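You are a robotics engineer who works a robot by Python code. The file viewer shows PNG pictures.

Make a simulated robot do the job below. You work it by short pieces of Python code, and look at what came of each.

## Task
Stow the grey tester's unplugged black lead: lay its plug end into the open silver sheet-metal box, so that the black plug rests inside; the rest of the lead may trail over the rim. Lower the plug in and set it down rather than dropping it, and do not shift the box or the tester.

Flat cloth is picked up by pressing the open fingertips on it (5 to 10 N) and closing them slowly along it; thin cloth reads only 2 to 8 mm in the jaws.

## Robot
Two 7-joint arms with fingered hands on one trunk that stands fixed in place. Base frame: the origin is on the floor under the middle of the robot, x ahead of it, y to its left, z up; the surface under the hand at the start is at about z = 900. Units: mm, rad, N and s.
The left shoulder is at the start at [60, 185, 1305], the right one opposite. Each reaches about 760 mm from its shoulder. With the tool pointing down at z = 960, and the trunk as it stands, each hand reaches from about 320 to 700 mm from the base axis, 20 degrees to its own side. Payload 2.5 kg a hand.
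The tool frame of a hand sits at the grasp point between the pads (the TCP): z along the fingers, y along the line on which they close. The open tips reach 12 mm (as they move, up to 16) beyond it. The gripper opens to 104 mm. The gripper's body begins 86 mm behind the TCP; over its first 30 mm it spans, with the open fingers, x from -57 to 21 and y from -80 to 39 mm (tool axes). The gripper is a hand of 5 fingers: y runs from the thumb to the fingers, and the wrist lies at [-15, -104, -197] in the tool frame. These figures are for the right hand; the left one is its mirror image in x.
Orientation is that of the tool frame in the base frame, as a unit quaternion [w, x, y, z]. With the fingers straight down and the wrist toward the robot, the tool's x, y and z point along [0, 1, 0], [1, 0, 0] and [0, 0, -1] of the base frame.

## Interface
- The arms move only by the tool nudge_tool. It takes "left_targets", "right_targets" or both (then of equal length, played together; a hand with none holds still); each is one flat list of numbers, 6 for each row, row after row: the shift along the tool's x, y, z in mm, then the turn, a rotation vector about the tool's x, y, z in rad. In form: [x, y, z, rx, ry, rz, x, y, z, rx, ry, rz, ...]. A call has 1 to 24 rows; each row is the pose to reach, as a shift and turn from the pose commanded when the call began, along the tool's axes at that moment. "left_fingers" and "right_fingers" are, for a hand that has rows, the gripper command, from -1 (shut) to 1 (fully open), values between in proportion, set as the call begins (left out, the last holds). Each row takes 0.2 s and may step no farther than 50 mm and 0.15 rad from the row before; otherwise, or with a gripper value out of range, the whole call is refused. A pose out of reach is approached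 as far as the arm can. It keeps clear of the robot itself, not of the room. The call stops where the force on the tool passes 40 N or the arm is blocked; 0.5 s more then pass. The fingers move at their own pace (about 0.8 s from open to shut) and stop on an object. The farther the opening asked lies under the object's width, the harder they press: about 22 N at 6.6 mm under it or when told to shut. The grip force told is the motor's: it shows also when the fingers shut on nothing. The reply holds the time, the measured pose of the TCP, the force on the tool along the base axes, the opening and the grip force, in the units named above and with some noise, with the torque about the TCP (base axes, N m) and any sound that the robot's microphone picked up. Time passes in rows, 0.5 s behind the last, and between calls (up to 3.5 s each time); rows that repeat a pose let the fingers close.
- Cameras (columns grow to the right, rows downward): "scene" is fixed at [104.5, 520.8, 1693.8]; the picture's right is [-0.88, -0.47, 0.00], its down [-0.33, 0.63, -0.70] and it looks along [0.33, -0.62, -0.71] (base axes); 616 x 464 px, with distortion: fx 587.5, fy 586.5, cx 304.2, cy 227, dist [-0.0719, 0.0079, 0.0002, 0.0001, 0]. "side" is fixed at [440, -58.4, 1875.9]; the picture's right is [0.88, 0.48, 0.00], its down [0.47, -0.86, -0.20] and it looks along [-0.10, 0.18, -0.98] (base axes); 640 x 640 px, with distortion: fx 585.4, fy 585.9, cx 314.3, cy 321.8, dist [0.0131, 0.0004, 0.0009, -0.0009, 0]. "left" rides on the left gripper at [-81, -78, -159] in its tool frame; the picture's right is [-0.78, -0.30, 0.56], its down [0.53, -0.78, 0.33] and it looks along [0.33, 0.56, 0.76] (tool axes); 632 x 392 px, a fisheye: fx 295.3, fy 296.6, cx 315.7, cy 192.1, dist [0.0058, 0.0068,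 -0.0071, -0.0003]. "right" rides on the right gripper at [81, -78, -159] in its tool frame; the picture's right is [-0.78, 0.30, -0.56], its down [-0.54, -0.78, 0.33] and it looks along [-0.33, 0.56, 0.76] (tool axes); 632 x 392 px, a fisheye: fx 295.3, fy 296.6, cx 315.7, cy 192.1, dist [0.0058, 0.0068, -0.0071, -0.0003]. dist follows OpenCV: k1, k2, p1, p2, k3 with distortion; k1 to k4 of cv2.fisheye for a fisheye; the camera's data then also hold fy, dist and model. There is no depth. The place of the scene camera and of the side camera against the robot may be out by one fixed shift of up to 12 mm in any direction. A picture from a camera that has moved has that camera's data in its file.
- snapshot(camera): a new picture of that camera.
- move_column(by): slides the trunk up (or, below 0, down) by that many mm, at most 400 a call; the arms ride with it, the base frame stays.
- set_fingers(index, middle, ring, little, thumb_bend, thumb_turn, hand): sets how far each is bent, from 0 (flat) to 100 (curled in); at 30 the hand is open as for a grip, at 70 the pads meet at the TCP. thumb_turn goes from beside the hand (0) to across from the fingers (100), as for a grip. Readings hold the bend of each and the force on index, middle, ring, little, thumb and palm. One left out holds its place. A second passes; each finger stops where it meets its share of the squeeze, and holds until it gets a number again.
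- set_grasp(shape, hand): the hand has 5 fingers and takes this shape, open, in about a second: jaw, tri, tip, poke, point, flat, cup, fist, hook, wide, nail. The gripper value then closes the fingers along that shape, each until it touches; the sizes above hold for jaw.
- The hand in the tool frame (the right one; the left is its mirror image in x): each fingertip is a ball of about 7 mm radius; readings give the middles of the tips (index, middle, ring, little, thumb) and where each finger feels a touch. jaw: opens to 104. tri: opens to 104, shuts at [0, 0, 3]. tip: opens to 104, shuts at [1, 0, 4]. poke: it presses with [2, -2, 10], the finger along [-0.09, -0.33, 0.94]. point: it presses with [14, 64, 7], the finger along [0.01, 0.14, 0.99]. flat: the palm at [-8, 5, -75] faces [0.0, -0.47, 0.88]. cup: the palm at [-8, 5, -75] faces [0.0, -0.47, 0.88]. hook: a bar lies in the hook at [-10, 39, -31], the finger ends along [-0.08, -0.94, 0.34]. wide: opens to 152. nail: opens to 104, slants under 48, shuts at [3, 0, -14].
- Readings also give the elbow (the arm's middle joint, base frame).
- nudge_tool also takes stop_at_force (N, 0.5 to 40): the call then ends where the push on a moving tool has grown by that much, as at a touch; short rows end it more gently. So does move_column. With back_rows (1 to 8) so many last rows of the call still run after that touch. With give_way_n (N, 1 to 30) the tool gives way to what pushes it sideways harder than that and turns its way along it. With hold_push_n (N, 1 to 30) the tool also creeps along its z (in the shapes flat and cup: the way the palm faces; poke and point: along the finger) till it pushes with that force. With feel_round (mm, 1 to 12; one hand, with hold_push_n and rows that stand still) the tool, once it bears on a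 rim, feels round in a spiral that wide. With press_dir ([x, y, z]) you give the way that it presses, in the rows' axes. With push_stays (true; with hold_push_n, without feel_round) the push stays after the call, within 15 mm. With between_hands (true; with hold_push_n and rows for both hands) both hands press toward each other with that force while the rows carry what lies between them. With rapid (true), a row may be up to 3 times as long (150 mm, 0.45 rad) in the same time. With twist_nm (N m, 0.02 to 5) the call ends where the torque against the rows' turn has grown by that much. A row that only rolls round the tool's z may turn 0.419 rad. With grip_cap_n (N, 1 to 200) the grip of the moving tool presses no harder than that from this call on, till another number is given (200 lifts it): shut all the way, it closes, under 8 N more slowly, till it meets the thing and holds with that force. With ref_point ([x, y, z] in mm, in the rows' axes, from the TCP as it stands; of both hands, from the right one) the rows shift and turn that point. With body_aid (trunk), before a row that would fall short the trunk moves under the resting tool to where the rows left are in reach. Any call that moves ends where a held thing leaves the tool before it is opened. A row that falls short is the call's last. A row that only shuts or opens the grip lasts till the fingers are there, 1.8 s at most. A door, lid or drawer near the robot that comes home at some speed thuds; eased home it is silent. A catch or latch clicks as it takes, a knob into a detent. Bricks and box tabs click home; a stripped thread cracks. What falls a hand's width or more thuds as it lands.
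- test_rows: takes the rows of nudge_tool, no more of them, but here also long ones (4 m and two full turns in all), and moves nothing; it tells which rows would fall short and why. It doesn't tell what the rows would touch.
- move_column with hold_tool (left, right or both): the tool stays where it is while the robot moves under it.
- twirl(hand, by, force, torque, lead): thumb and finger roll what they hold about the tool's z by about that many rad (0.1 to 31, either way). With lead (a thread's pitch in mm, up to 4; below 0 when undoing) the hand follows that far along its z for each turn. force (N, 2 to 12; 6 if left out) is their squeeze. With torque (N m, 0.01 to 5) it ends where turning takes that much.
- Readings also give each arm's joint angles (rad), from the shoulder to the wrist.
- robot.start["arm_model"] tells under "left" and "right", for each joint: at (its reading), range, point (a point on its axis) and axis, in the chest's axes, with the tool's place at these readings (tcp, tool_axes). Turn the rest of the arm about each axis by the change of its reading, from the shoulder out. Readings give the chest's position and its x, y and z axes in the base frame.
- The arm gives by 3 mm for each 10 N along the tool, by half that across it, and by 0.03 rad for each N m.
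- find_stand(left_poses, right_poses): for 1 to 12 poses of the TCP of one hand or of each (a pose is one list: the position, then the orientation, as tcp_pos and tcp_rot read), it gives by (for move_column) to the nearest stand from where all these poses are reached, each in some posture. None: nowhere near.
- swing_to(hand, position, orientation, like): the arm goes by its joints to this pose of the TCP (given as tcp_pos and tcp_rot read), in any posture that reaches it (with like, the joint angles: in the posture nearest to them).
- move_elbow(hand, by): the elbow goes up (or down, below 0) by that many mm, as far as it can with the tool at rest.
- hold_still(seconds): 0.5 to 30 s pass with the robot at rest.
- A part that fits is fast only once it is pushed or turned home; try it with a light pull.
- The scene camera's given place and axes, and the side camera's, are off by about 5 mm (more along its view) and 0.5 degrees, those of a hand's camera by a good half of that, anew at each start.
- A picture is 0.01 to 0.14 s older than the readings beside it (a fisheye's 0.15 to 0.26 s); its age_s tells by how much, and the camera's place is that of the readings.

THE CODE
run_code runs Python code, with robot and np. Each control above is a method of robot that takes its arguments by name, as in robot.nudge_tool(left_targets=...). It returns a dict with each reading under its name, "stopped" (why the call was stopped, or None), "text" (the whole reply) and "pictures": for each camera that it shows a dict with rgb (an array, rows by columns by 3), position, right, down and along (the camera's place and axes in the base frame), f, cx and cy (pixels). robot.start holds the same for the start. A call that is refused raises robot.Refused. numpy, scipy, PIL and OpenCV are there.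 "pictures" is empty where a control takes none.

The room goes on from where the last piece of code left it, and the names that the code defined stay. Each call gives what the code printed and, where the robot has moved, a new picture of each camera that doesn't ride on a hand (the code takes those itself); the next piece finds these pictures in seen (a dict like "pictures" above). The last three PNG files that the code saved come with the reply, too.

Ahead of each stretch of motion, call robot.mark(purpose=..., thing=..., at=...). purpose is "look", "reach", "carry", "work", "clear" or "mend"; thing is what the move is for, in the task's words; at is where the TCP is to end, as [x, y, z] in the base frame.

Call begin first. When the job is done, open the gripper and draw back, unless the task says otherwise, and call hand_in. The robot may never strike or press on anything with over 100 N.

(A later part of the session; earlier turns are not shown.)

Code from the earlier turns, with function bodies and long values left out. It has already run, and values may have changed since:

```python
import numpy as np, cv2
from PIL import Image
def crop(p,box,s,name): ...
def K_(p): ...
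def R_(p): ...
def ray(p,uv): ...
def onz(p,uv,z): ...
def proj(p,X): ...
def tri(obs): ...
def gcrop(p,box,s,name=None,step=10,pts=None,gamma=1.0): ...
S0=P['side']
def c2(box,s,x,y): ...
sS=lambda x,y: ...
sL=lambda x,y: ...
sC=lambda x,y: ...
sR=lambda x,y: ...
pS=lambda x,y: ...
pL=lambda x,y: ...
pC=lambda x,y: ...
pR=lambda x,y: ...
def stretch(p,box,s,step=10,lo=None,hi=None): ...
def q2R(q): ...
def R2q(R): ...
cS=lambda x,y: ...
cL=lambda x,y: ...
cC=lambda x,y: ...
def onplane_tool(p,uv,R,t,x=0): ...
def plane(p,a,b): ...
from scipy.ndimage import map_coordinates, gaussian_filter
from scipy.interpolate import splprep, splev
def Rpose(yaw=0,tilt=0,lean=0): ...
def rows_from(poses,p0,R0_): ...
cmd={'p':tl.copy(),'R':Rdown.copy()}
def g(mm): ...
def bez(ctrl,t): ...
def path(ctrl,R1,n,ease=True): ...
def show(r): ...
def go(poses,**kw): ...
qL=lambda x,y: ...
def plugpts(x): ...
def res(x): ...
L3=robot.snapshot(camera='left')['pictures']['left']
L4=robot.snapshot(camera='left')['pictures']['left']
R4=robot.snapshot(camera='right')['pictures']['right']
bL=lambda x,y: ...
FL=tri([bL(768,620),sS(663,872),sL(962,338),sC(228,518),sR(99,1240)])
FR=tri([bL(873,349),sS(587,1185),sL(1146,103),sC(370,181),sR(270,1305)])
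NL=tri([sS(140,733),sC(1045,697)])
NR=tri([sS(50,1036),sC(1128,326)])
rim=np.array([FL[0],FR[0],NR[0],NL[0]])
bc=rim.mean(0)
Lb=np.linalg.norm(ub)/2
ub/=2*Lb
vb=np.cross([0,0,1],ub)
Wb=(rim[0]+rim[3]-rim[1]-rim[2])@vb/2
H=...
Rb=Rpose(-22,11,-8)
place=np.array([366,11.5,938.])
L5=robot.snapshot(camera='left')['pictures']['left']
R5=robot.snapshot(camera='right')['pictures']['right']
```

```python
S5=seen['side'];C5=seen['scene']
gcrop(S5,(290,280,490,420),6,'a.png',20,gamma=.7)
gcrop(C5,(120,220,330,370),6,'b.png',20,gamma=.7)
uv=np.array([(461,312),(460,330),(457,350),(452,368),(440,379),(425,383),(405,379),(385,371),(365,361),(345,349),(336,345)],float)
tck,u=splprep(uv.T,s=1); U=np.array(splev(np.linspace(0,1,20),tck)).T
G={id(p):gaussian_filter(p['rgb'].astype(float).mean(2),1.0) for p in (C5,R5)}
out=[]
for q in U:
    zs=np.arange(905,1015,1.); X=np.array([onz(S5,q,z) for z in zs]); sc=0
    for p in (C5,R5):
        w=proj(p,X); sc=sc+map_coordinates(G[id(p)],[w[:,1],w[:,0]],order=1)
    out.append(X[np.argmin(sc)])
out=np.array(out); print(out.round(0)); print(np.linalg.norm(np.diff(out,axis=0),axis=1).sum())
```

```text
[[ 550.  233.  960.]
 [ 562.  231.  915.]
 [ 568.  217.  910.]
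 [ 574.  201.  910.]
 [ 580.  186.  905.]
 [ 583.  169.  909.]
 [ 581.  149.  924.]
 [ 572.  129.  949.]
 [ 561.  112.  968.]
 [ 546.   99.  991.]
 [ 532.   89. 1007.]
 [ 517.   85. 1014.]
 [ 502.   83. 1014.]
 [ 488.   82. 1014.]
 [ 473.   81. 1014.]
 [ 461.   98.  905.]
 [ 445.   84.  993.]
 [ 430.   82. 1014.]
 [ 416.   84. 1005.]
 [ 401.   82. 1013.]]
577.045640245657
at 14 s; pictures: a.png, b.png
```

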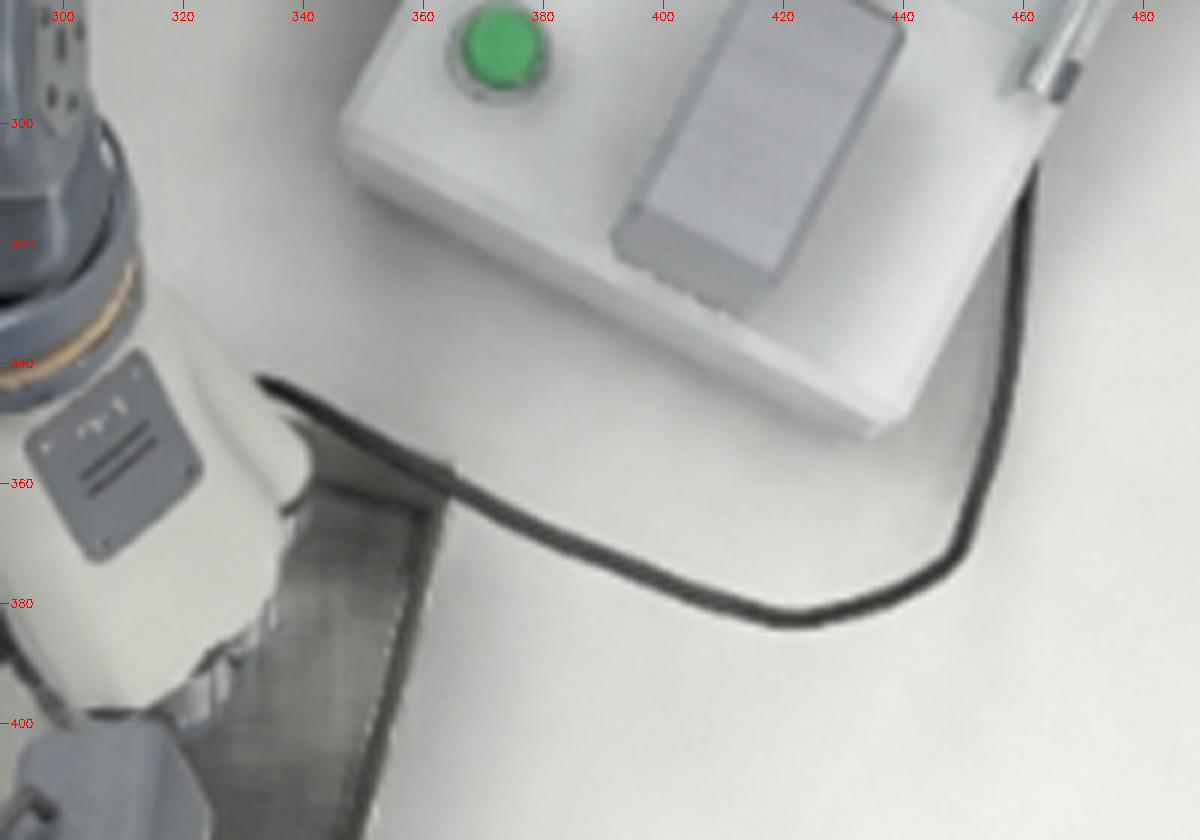

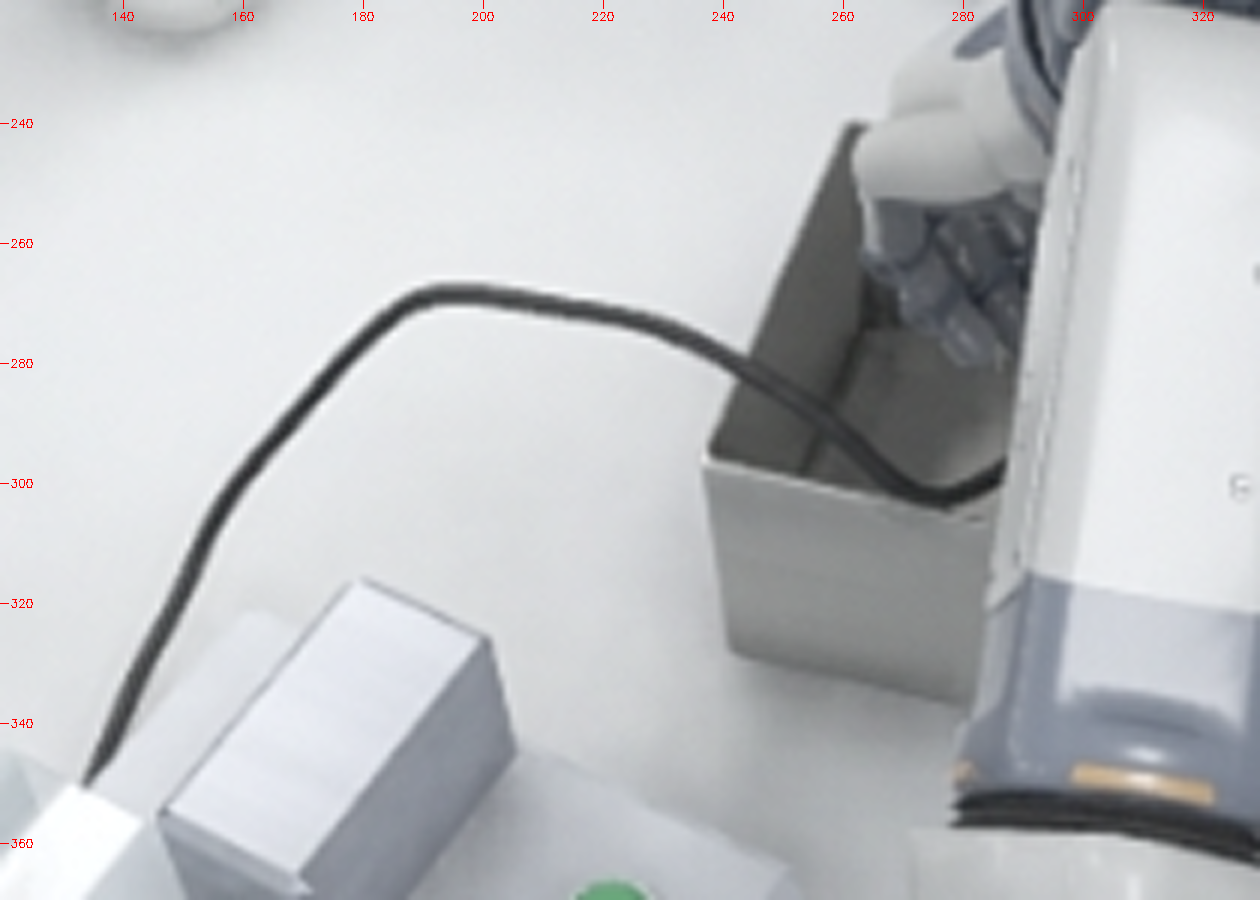

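```python
zs=[1000,990,980,970,960,952,946,942.5,940.5,939,938,937,936,935,934,933]
r6=go([(np.array([368,13,z]),Rb) for z in zs],stop_at_force=2.5)
L6=robot.snapshot(camera='left')['pictures']['left']
R6=robot.snapshot(camera='right')['pictures']['right']
gcrop(L6,(130,60,550,392),3,'a.png',40,gamma=.7,pts=rim)
gcrop(R6,(0,100,200,392),4,'b.png',40,gamma=.7)
```

```text
{'stopped': "stopped in row 10 (left hand): the force on the tool changed by as much as was asked; the commanded pose now lies on the row's line, as far along as the tool got", 'time_s': 17.9, 'left_tcp_pos': [367.7, 10.7, 942.2], 'left_tcp_rot': [-0.042, 0.82, 0.56, -0.109], 'left_force': [0.7, -0.7, 0.2], 'left_torque': [0.06, -0.07, -0.03], 'left_opening': 31.1, 'left_grip_force': 15.2, 'left_shape': 'jaw', 'left_bend': [58.0, 58.0, 59.0, 61.0, 58.0, 100.0], 'left_finger forces': [6.8, 5.1, 2.6, 0.1, 13.0, 0.0], 'left_fingertips': [[-6.2, 23.1, 4.0], [9.3, 23.7, 3.4], [27.7, 21.3, 0.2], [42.7, 19.9, -12.7], [-0.7, -23.5, 2.8]], 'left_touch': [[-6.4, 19.6, 5.6], [9.5, 18.9, 3.9], [24.8, 18.2, 0.7], None, [-1.1, -18.0, 1.9]], 'left_joint angles': [0.576, 0.508, -1.03, 1.99, 0.545, -1.396, 0.801], 'left_elbow': [200.5, 300.9, 1104.6], 'chest position': [-0.8, -0.4, 1303.8]}
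time_s: 17.9
left_tcp_pos: [367.7, 10.7, 942.2]
left_tcp_rot: [-0.042, 0.82, 0.56, -0.109]
left_force: [0.7, -0.7, 0.2]
left_torque: [0.06, -0.07, -0.03]
left_opening: 31.1
left_grip_force: 15.2
left_shape: jaw
left_bend: [58.0, 58.0, 59.0, 61.0, 58.0, 100.0]
left_finger forces: [6.8, 5.1, 2.6, 0.1, 13.0, 0.0]
left_fingertips: [[-6.2, 23.1, 4.0], [9.3, 23.7, 3.4], [27.7, 21.3, 0.2], [42.7, 19.9, -12.7], [-0.7, -23.5, 2.8]]
left_touch: [[-6.4, 19.6, 5.6], [9.5, 18.9, 3.9], [24.8, 18.2, 0.7], -, [-1.1, -18.0, 1.9]]
left_joint angles: [0.576, 0.508, -1.03, 1.99, 0.545, -1.396, 0.801]
left_elbow: [200.5, 300.9, 1104.6]
right_tcp_pos: [514.3, -128.9, 1210.5]
right_tcp_rot: [-0.001, 0.707, 0.708, 0.0]
right_force: [-0.1, 1.0, -0.3]
right_torque: [0.02, 0.02, -0.01]
right_opening: 103.8
right_grip_force: 0.0
right_shape: jaw
right_bend: [30.0, 30.0, 30.0, 30.0, 30.0, 97.0]
right_finger forces: [0.0, 0.0, 0.0, 0.0, 0.0, 0.1]
right_fingertips: [[6.1, 58.6, 3.7], [-11.3, 59.4, 4.2], [-26.9, 58.9, -0.5], [-42.5, 57.4, -19.3], [-0.5, -58.8, 2.4]]
right_joint angles: [1.508, 0.689, -1.107, 1.765, -2.093, 1.639, -2.211]
right_elbow: [282.3, -344.1, 1300.6]
left joints allow a turn about the tool's z of: [3.316, -0.873]
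trunk travel left (down, up): [-700.0, 240.0]
chest position: [-0.8, -0.4, 1303.8]
chest axes: [[1.0, 0.0, 0.0001], [0.0, 1.0, 0.0001], [-0.0001, -0.0001, 1.0]]
stopped in row 10 (left hand): the force on the tool changed by as much as was asked; the commanded pose now lies on the row's line, as far along as the tool got
at 18 s; pictures: scene, side, a.png, b.png
```

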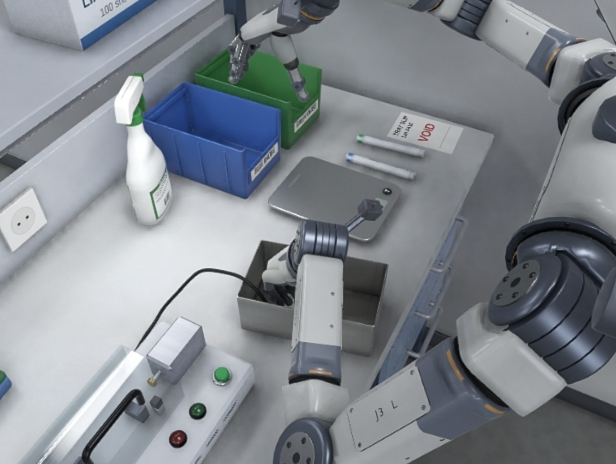

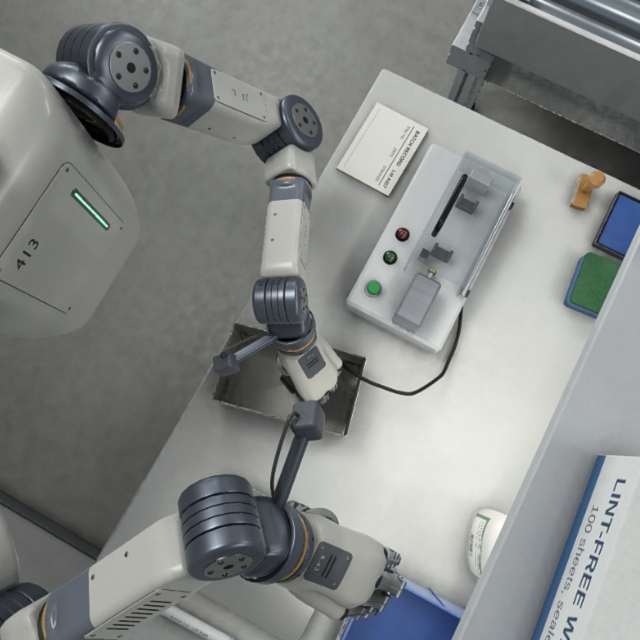

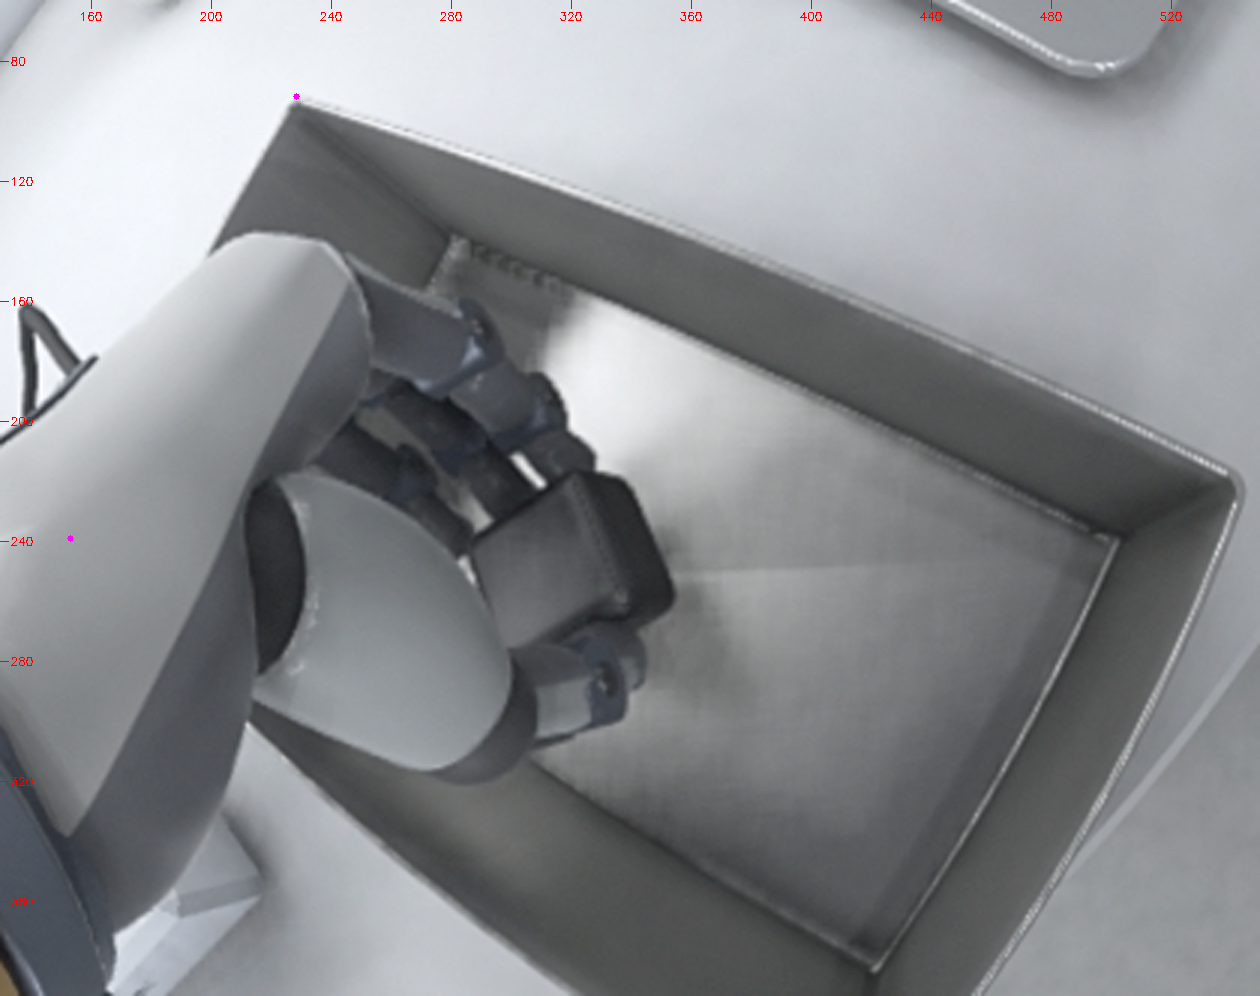

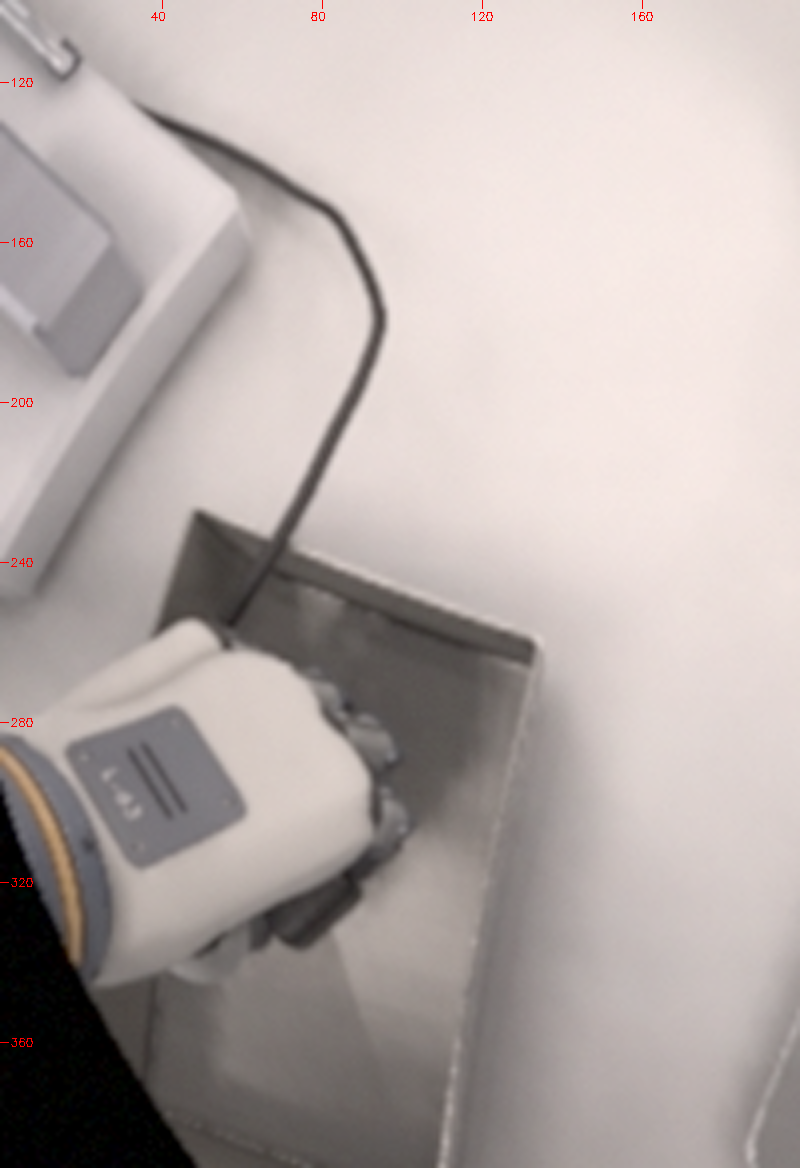

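```python
fL=lambda x,y:(L6,c2((130,60),3,x,y))
hL=lambda x,y:(L5,c2((0,0),2,x,y))
print('floor NR',tri([fL(1119,540),hL(966,493),bL(1193,516)]))
print('floor NL',tri([fL(876,970),hL(841,716),bL(1120,722)]))
print('floor FR',tri([fL(456,236),hL(612,326),bL(875,397),sL(1107,186)]))
print('rim FR',tri([fL(297,101),hL(539,262),bL(873,349)]))
a=gcrop(L3,(275,200,375,290),6,None,20,gamma=.6);b=gcrop(L5,(275,200,375,290),6,None,20,gamma=.6);c=gcrop(L6,(275,200,375,290),6,None,20,gamma=.6)
Image.fromarray(np.hstack([a,b,c])).save('a.png')
gcrop(seen['scene'],(225,220,345,345),8,'b.png',20,gamma=.6)
```

```text
floor NR (array([277.1, -72.7, 909. ]), array([0.7, 1.2, 0.5]))
floor NL (array([251. ,  40.3, 911. ]), array([0.3, 1.1, 0.8]))
floor FR (array([474.3, -25.6, 910.4]), array([0.2, 0.3, 0.5, 0.6]))
rim FR (array([476.7, -26.7, 989.1]), array([0.2, 0.1, 0. ]))
at 18 s; pictures: a.png, b.png
```

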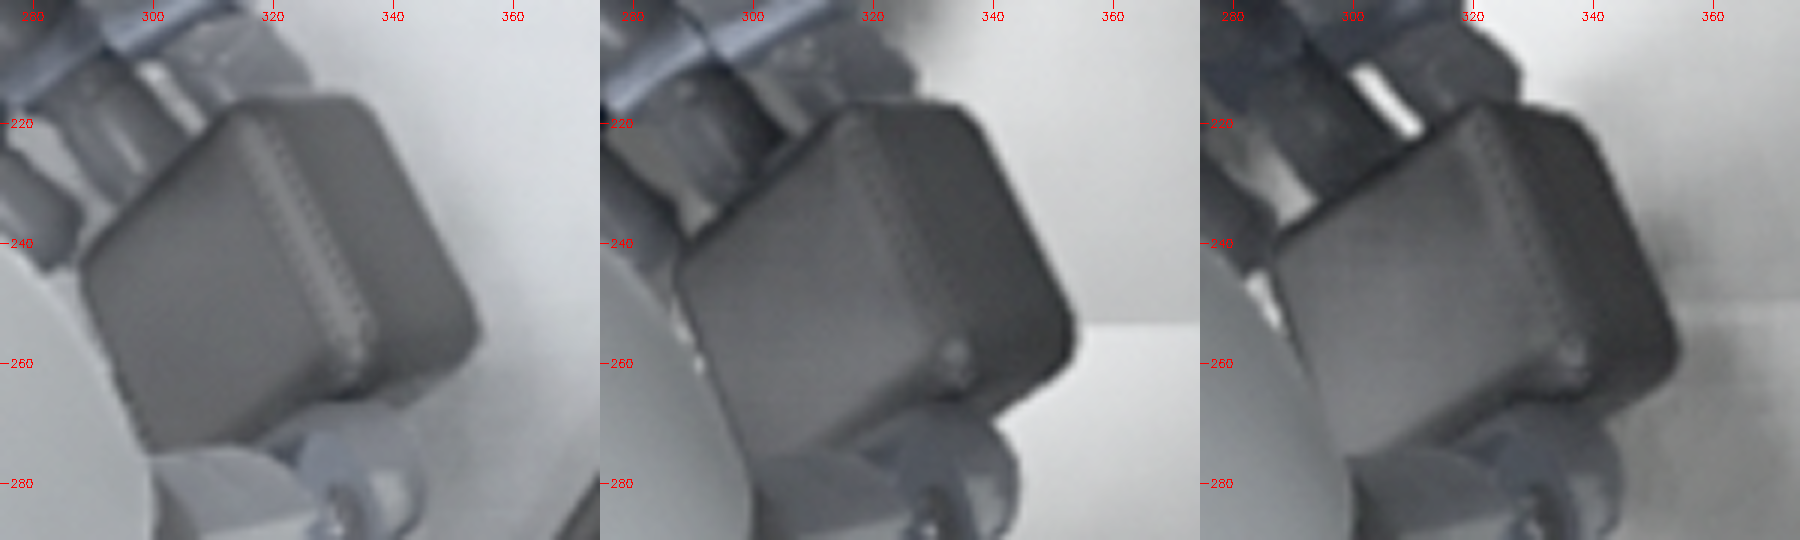

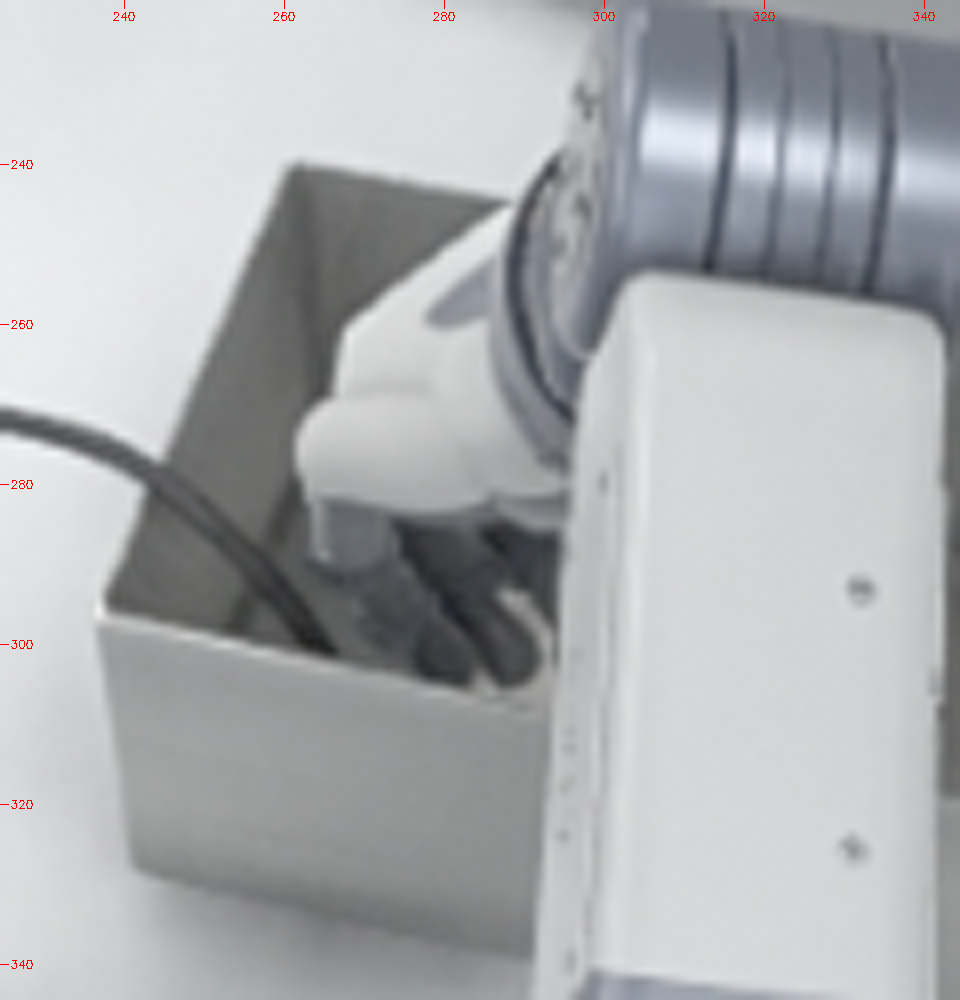

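```python
robot.mark(purpose='clear',thing='black plug',at=[360,30,1110])
cmd['R']=Rb
r7=go([(cmd['p'].copy(),cmd['R'])]*2,left_fingers=g(48))
print(r7['text'][-400:])
L7=robot.snapshot(camera='left')['pictures']['left']
gcrop(L7,(130,60,550,392),3,'a.png',40,gamma=.7)
```

```text
{'stopped': None, 'time_s': 19.4, 'left_tcp_pos': [366.4, 12.9, 943.1], 'left_tcp_rot': [-0.041, 0.82, 0.56, -0.11], 'left_force': [0.4, 0.8, 0.4], 'left_mean force': [0.37, -0.38, 0.13], 'left_torque': [0.02, 0.0, -0.01], 'left_opening': 48.2, 'left_grip_force': 0.0, 'left_shape': 'jaw', 'left_bend': [52.0, 51.0, 51.0, 51.0, 51.0, 100.0], 'left_finger forces': [0.0, 0.0, 0.0, 0.2, 0.0, 0.1], 'left_fingertips': [[-5.9, 31.3, 3.7], [11.5, 31.2, 3.8], [26.4, 32.4, 0.1], [43.6, 33.8, -11.6], [-0.5, -33.1, 2.5]], 'left_joint angles': [0.574, 0.513, -1.026, 1.993, 0.548, -1.393, 0.801], 'left_elbow': [199.3, 302.0, 1106.2], 'chest position': [-0.7, -0.3, 1303.8]}
1.3, 59.4, 4.2], [-26.9, 58.9, -0.5], [-42.5, 57.4, -19.3], [-0.5, -58.8, 2.4]]
right_joint angles: [1.508, 0.689, -1.107, 1.765, -2.093, 1.639, -2.211]
right_elbow: [282.3, -344.1, 1300.6]
left joints allow a turn about the tool's z of: [3.316, -0.873]
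trunk travel left (down, up): [-700.0, 240.0]
chest position: [-0.7, -0.3, 1303.8]
chest axes: [[1.0, 0.0, 0.0], [0.0, 1.0, 0.0], [0.0, 0.0, 1.0]]
at 19 s; pictures: scene, side, a.png
```

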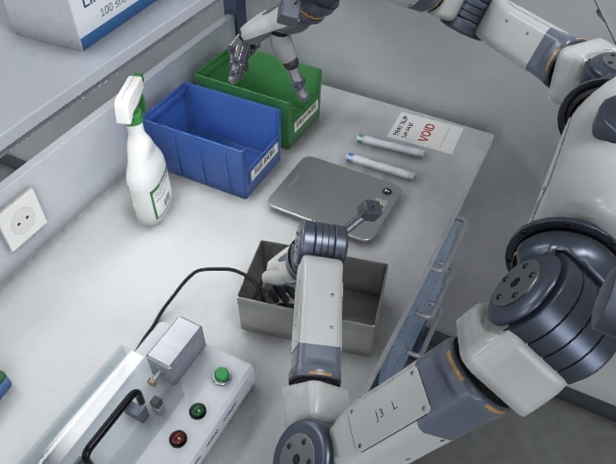

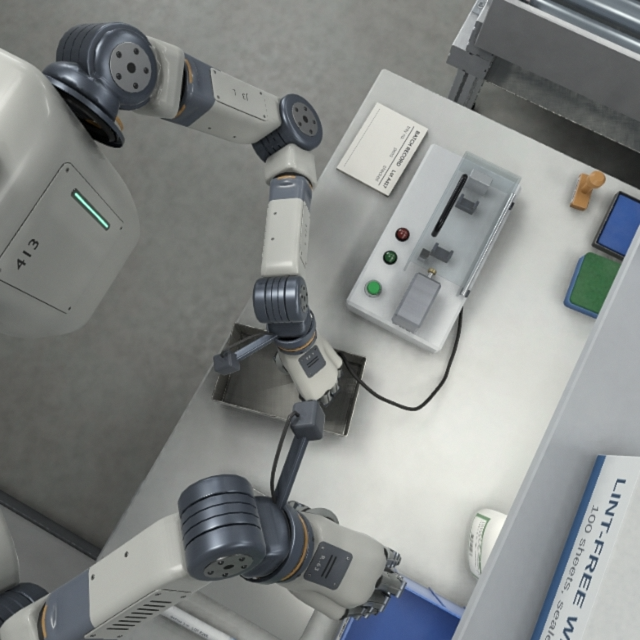

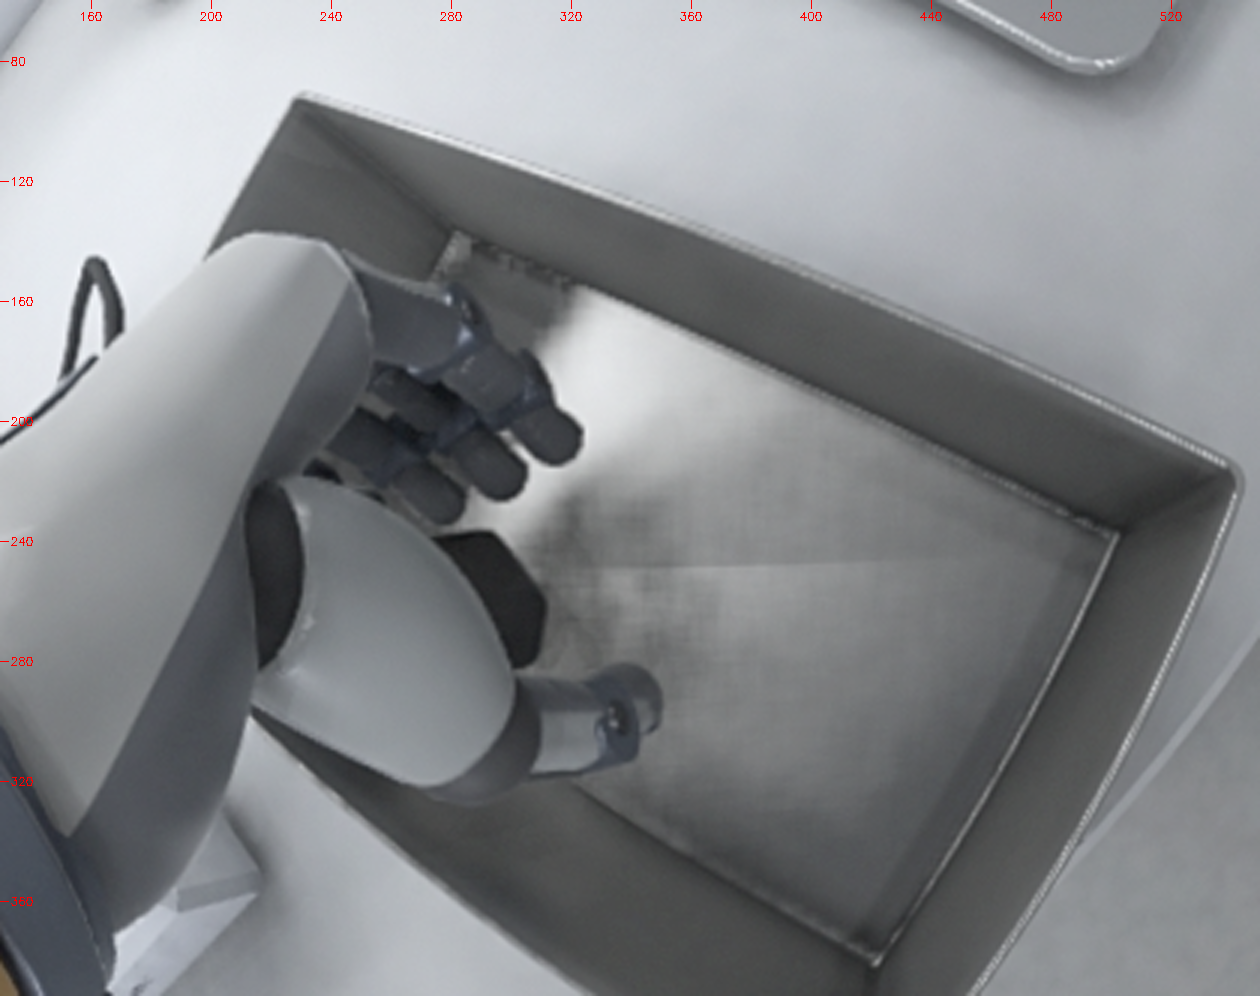

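```python
R7=robot.snapshot(camera='right')['pictures']['right']
gcrop(seen['scene'],(215,230,325,335),9,'a.png',20,gamma=.6)
gcrop(seen['side'],(290,320,400,430),9,'b.png',20,gamma=.6)
gcrop(R7,(10,210,150,360),7,'c.png',20,gamma=.6)
```

```text
at 19 s; pictures: a.png, b.png, c.png
```

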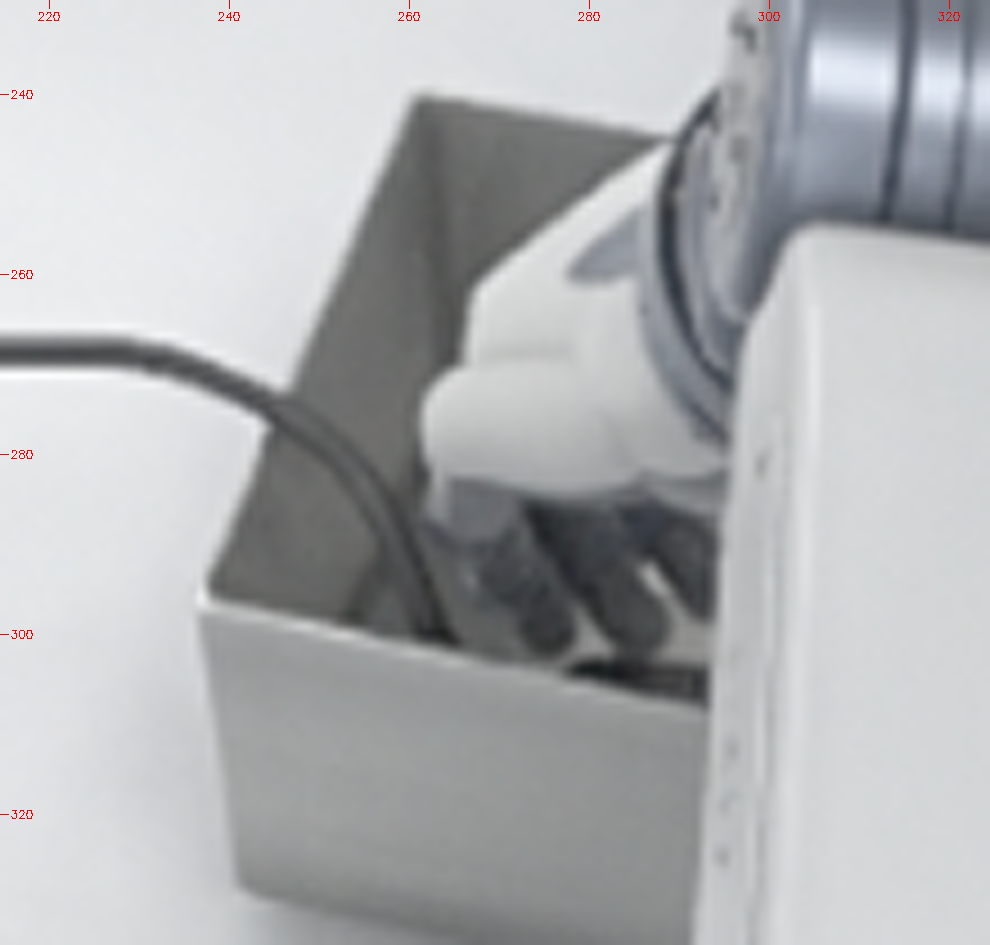

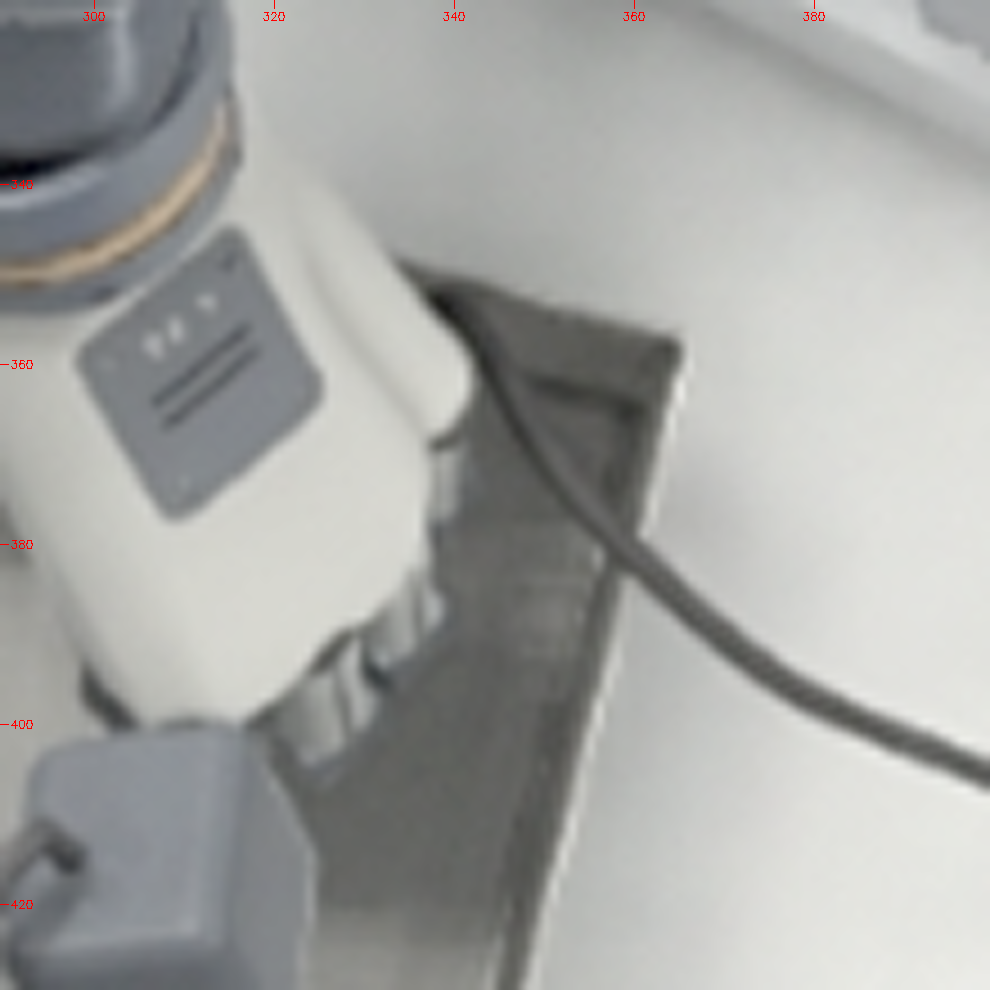

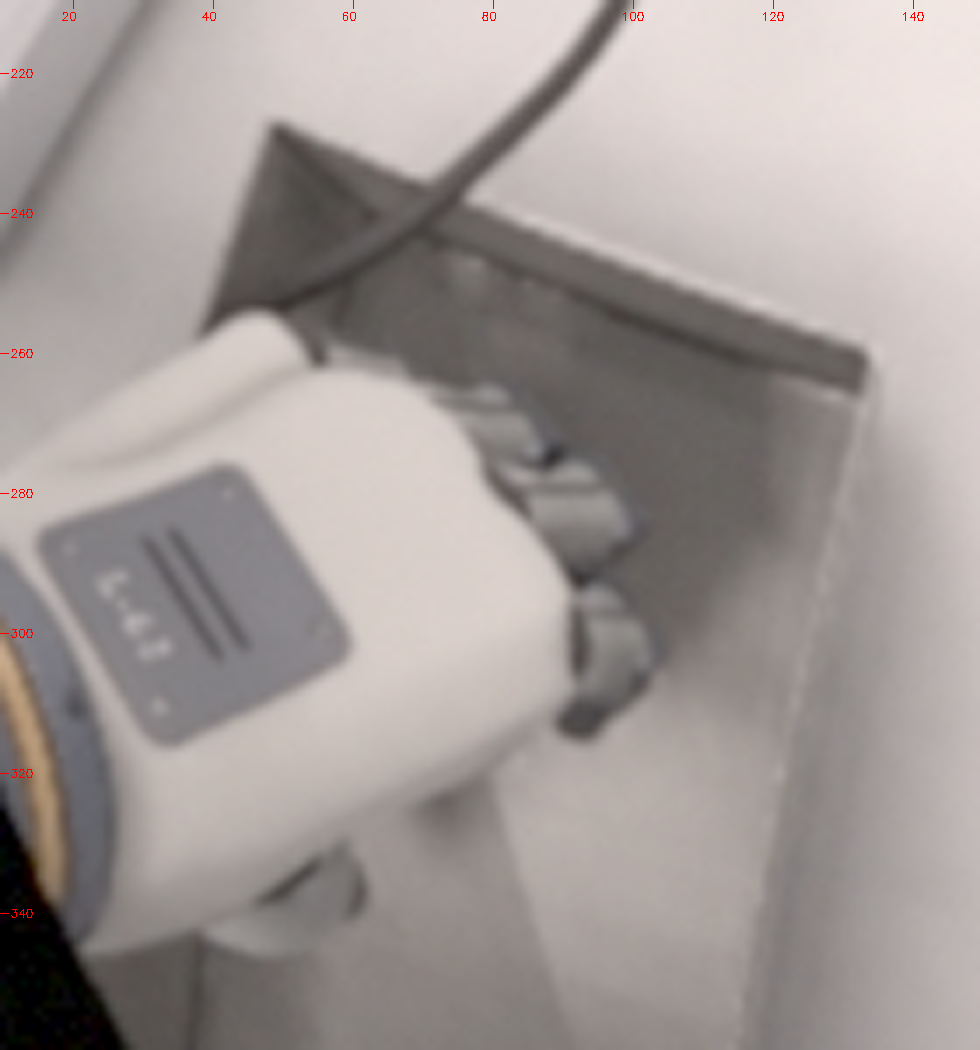

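```python
robot.mark(purpose='clear',thing='black plug',at=[385,190,1180])
r8=go(path([(364,11,1040)],Rb,6))
if not r8['stopped'] and max(r8['left_finger forces'])<1:
    r9=go(path([(364,20,1140),(385,190,1180)],Rpose(0,0,0),9),left_fingers=1.0)
L9=robot.snapshot(camera='left')['pictures']['left']
R9=robot.snapshot(camera='right')['pictures']['right']
S9=robot.snapshot(camera='side')['pictures']['side']
gcrop(S9,(200,270,490,450),4,'a.png',20,gamma=.7)
gcrop(L9,(300,40,632,392),3,'b.png',20,gamma=.7)
gcrop(R9,(0,100,200,392),4,'c.png',40,gamma=.7)
```

```text
{'stopped': None, 'time_s': 21.0, 'left_tcp_pos': [362.6, 14.0, 1039.5], 'left_tcp_rot': [-0.041, 0.82, 0.561, -0.11], 'left_force': [0.0, 0.0, -0.3], 'left_torque': [0.0, 0.02, 0.02], 'left_opening': 48.2, 'left_grip_force': 0.1, 'left_shape': 'jaw', 'left_bend': [52.0, 52.0, 51.0, 51.0, 51.0, 100.0], 'left_finger forces': [0.0, 0.0, 0.0, 0.0, 0.0, 0.0], 'left_fingertips': [[-5.9, 31.3, 3.7], [11.5, 31.2, 3.8], [26.4, 32.4, 0.1], [42.9, 32.7, -12.2], [-0.5, -33.1, 2.5]], 'left_joint angles': [0.742, 0.476, -0.906, 2.162, 0.733, -1.696, 0.867], 'left_elbow': [235.8, 295.5, 1130.0], 'chest position': [-0.7, -0.3, 1303.8]}
{'stopped': None, 'time_s': 23.2, 'left_tcp_pos': [383.4, 190.5, 1182.0], 'left_tcp_rot': [-0.002, 0.707, 0.707, -0.002], 'left_force': [-0.5, -0.4, 0.5], 'left_torque': [-0.01, -0.03, 0.0], 'left_opening': 101.8, 'left_grip_force': 0.2, 'left_shape': 'jaw', 'left_bend': [33.0, 31.0, 30.0, 30.0, 30.0, 97.0], 'left_finger forces': [0.0, 0.0, 0.0, 0.1, 0.0, 0.0], 'left_fingertips': [[-6.9, 53.8, 4.5], [11.1, 57.5, 3.1], [27.0, 59.3, 1.4], [42.8, 56.7, -18.9], [-0.2, -60.0, 0.5]], 'left_joint angles': [1.244, 1.147, -0.838, 2.382, 1.196, -1.696, 1.073], 'left_elbow': [183.3, 427.3, 1278.1], 'chest position':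 [2.0, 0.1, 1304.2]}
at 23 s; pictures: scene, side, a.png, b.png, c.png
```

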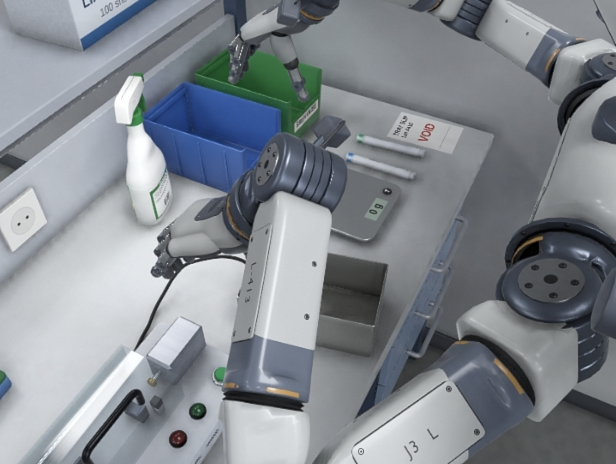

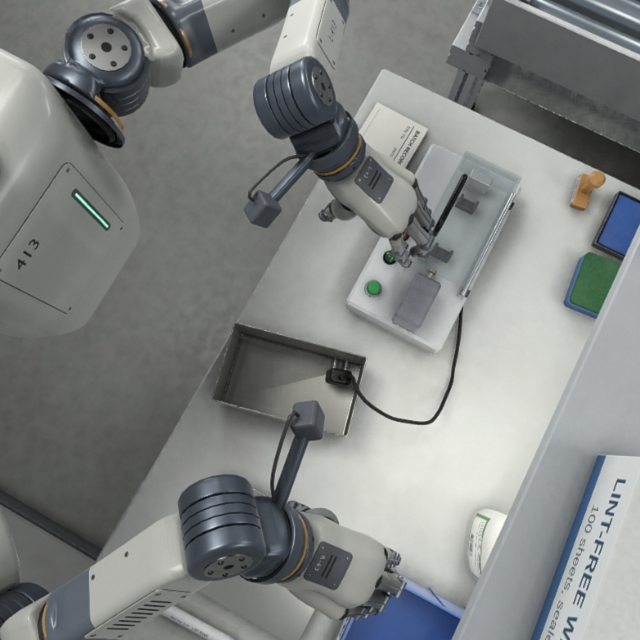

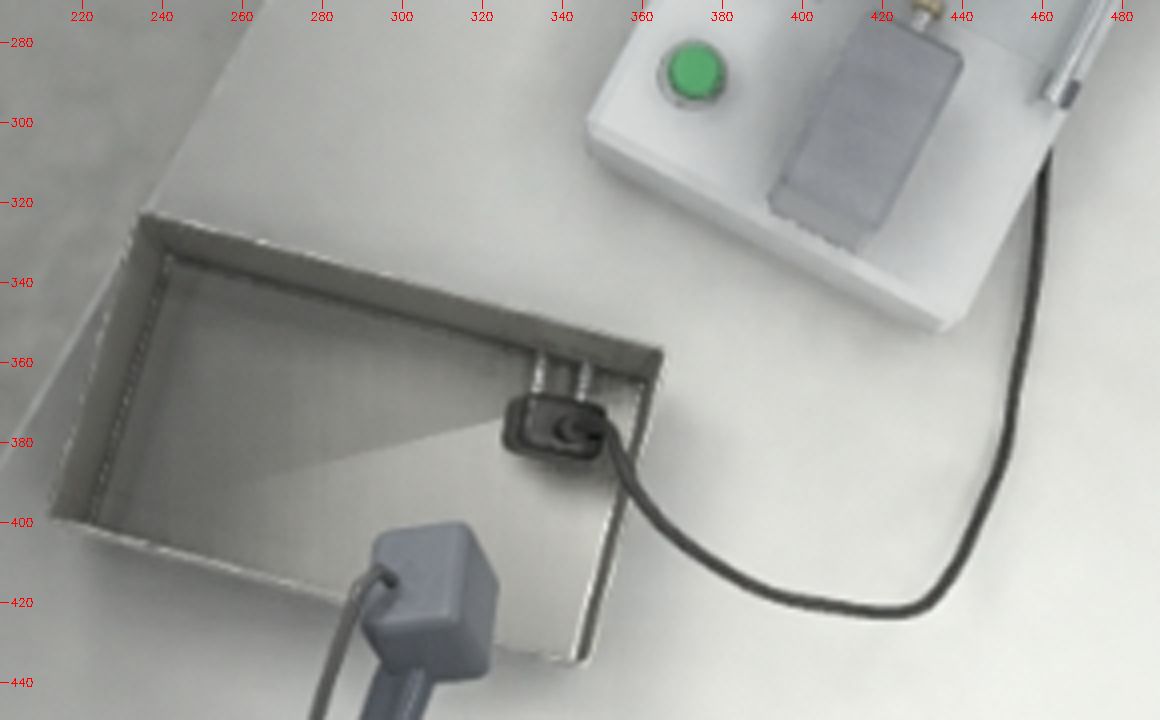

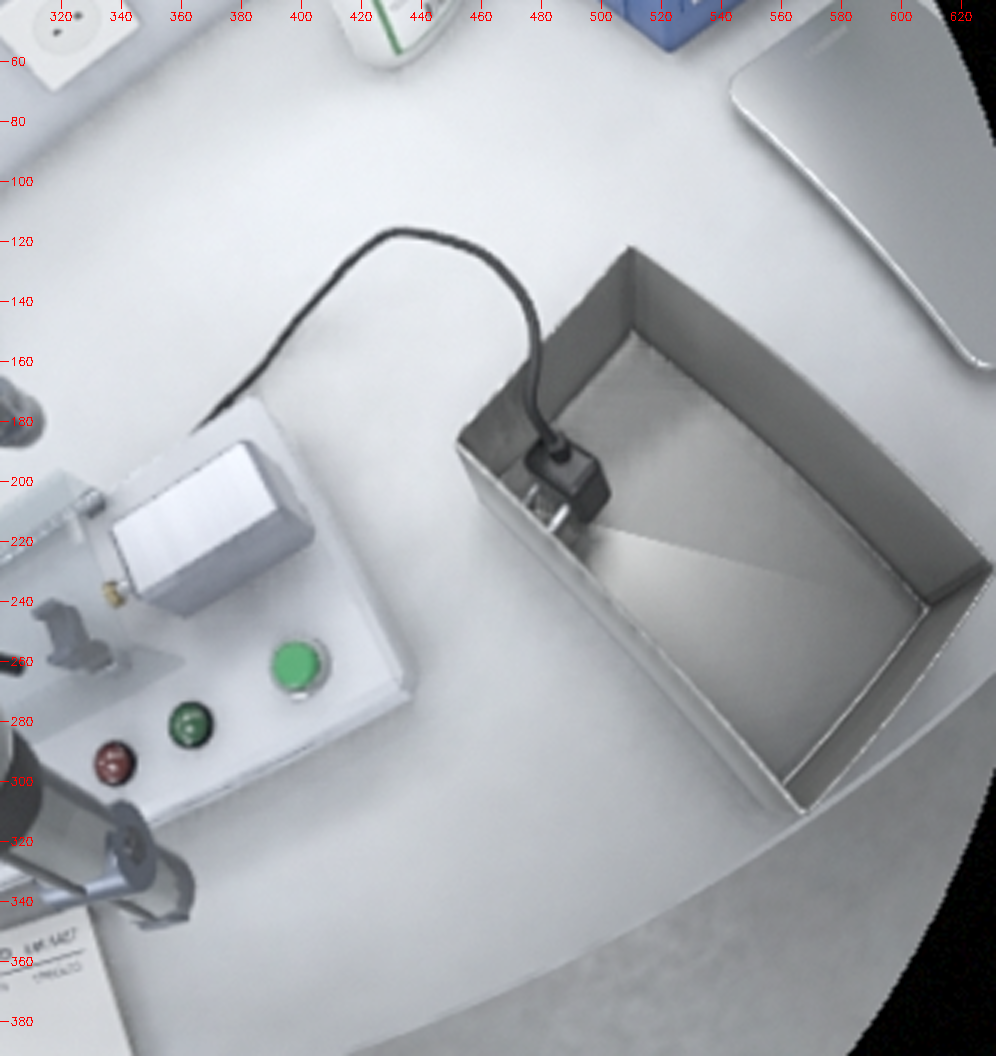

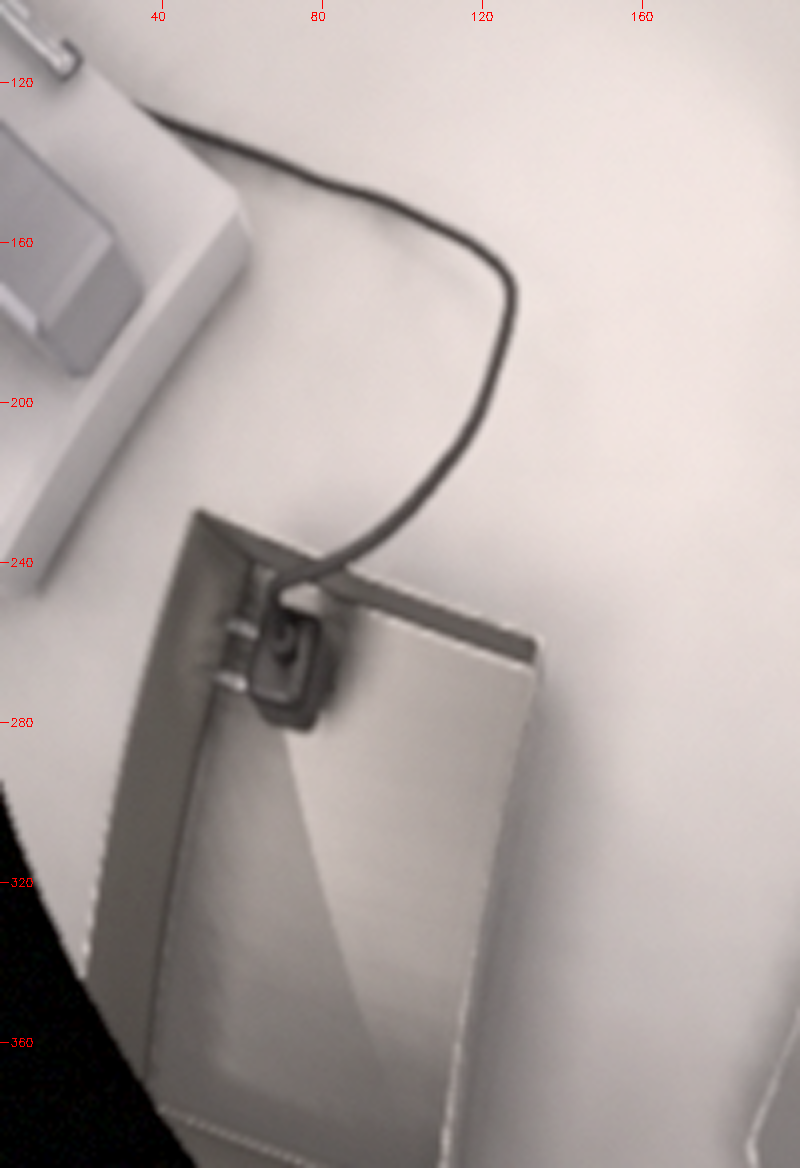

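```python
L9=robot.snapshot(camera='left')['pictures']['left']
a=gcrop(S9,(315,350,365,400),12,None,10,gamma=.55);b=gcrop(L9,(462,172,512,222),12,None,10,gamma=.55);c=gcrop(R9,(45,238,95,288),12,None,10,gamma=.55)
Image.fromarray(np.hstack([a,b,c])).save('a.png')
def shift(A,B,box):
    a=cv2.cvtColor(A['rgb'],cv2.COLOR_RGB2GRAY).astype(np.float32)[box[1]:box[3],box[0]:box[2]]
    b=cv2.cvtColor(B['rgb'],cv2.COLOR_RGB2GRAY).astype(np.float32)[box[1]:box[3],box[0]:box[2]]
    w=np.eye(2,3,dtype=np.float32)
    cc,w=cv2.findTransformECC(a,b,w,cv2.MOTION_TRANSLATION); return w[:,2].round(2),round(cc,3)
for n,bx in dict(box_near=(205,315,260,410),box_farright=(330,422,360,445),tester=(345,275,440,352),tester_back=(480,185,520,260),sponge=(560,250,605,320)).items(): print(n,shift(S0,S9,bx))
```

```text
box_near (array([0.06, 0.04], dtype=float32), 0.998)
box_farright (array([ 0.09, -0.2 ], dtype=float32), 0.958)
tester (array([-0.4 , -0.23], dtype=float32), 0.911)
tester_back (array([ 0.06, -0.13], dtype=float32), 0.954)
sponge (array([ 0.23, -0.23], dtype=float32), 0.984)
at 23 s; pictures: a.png
```

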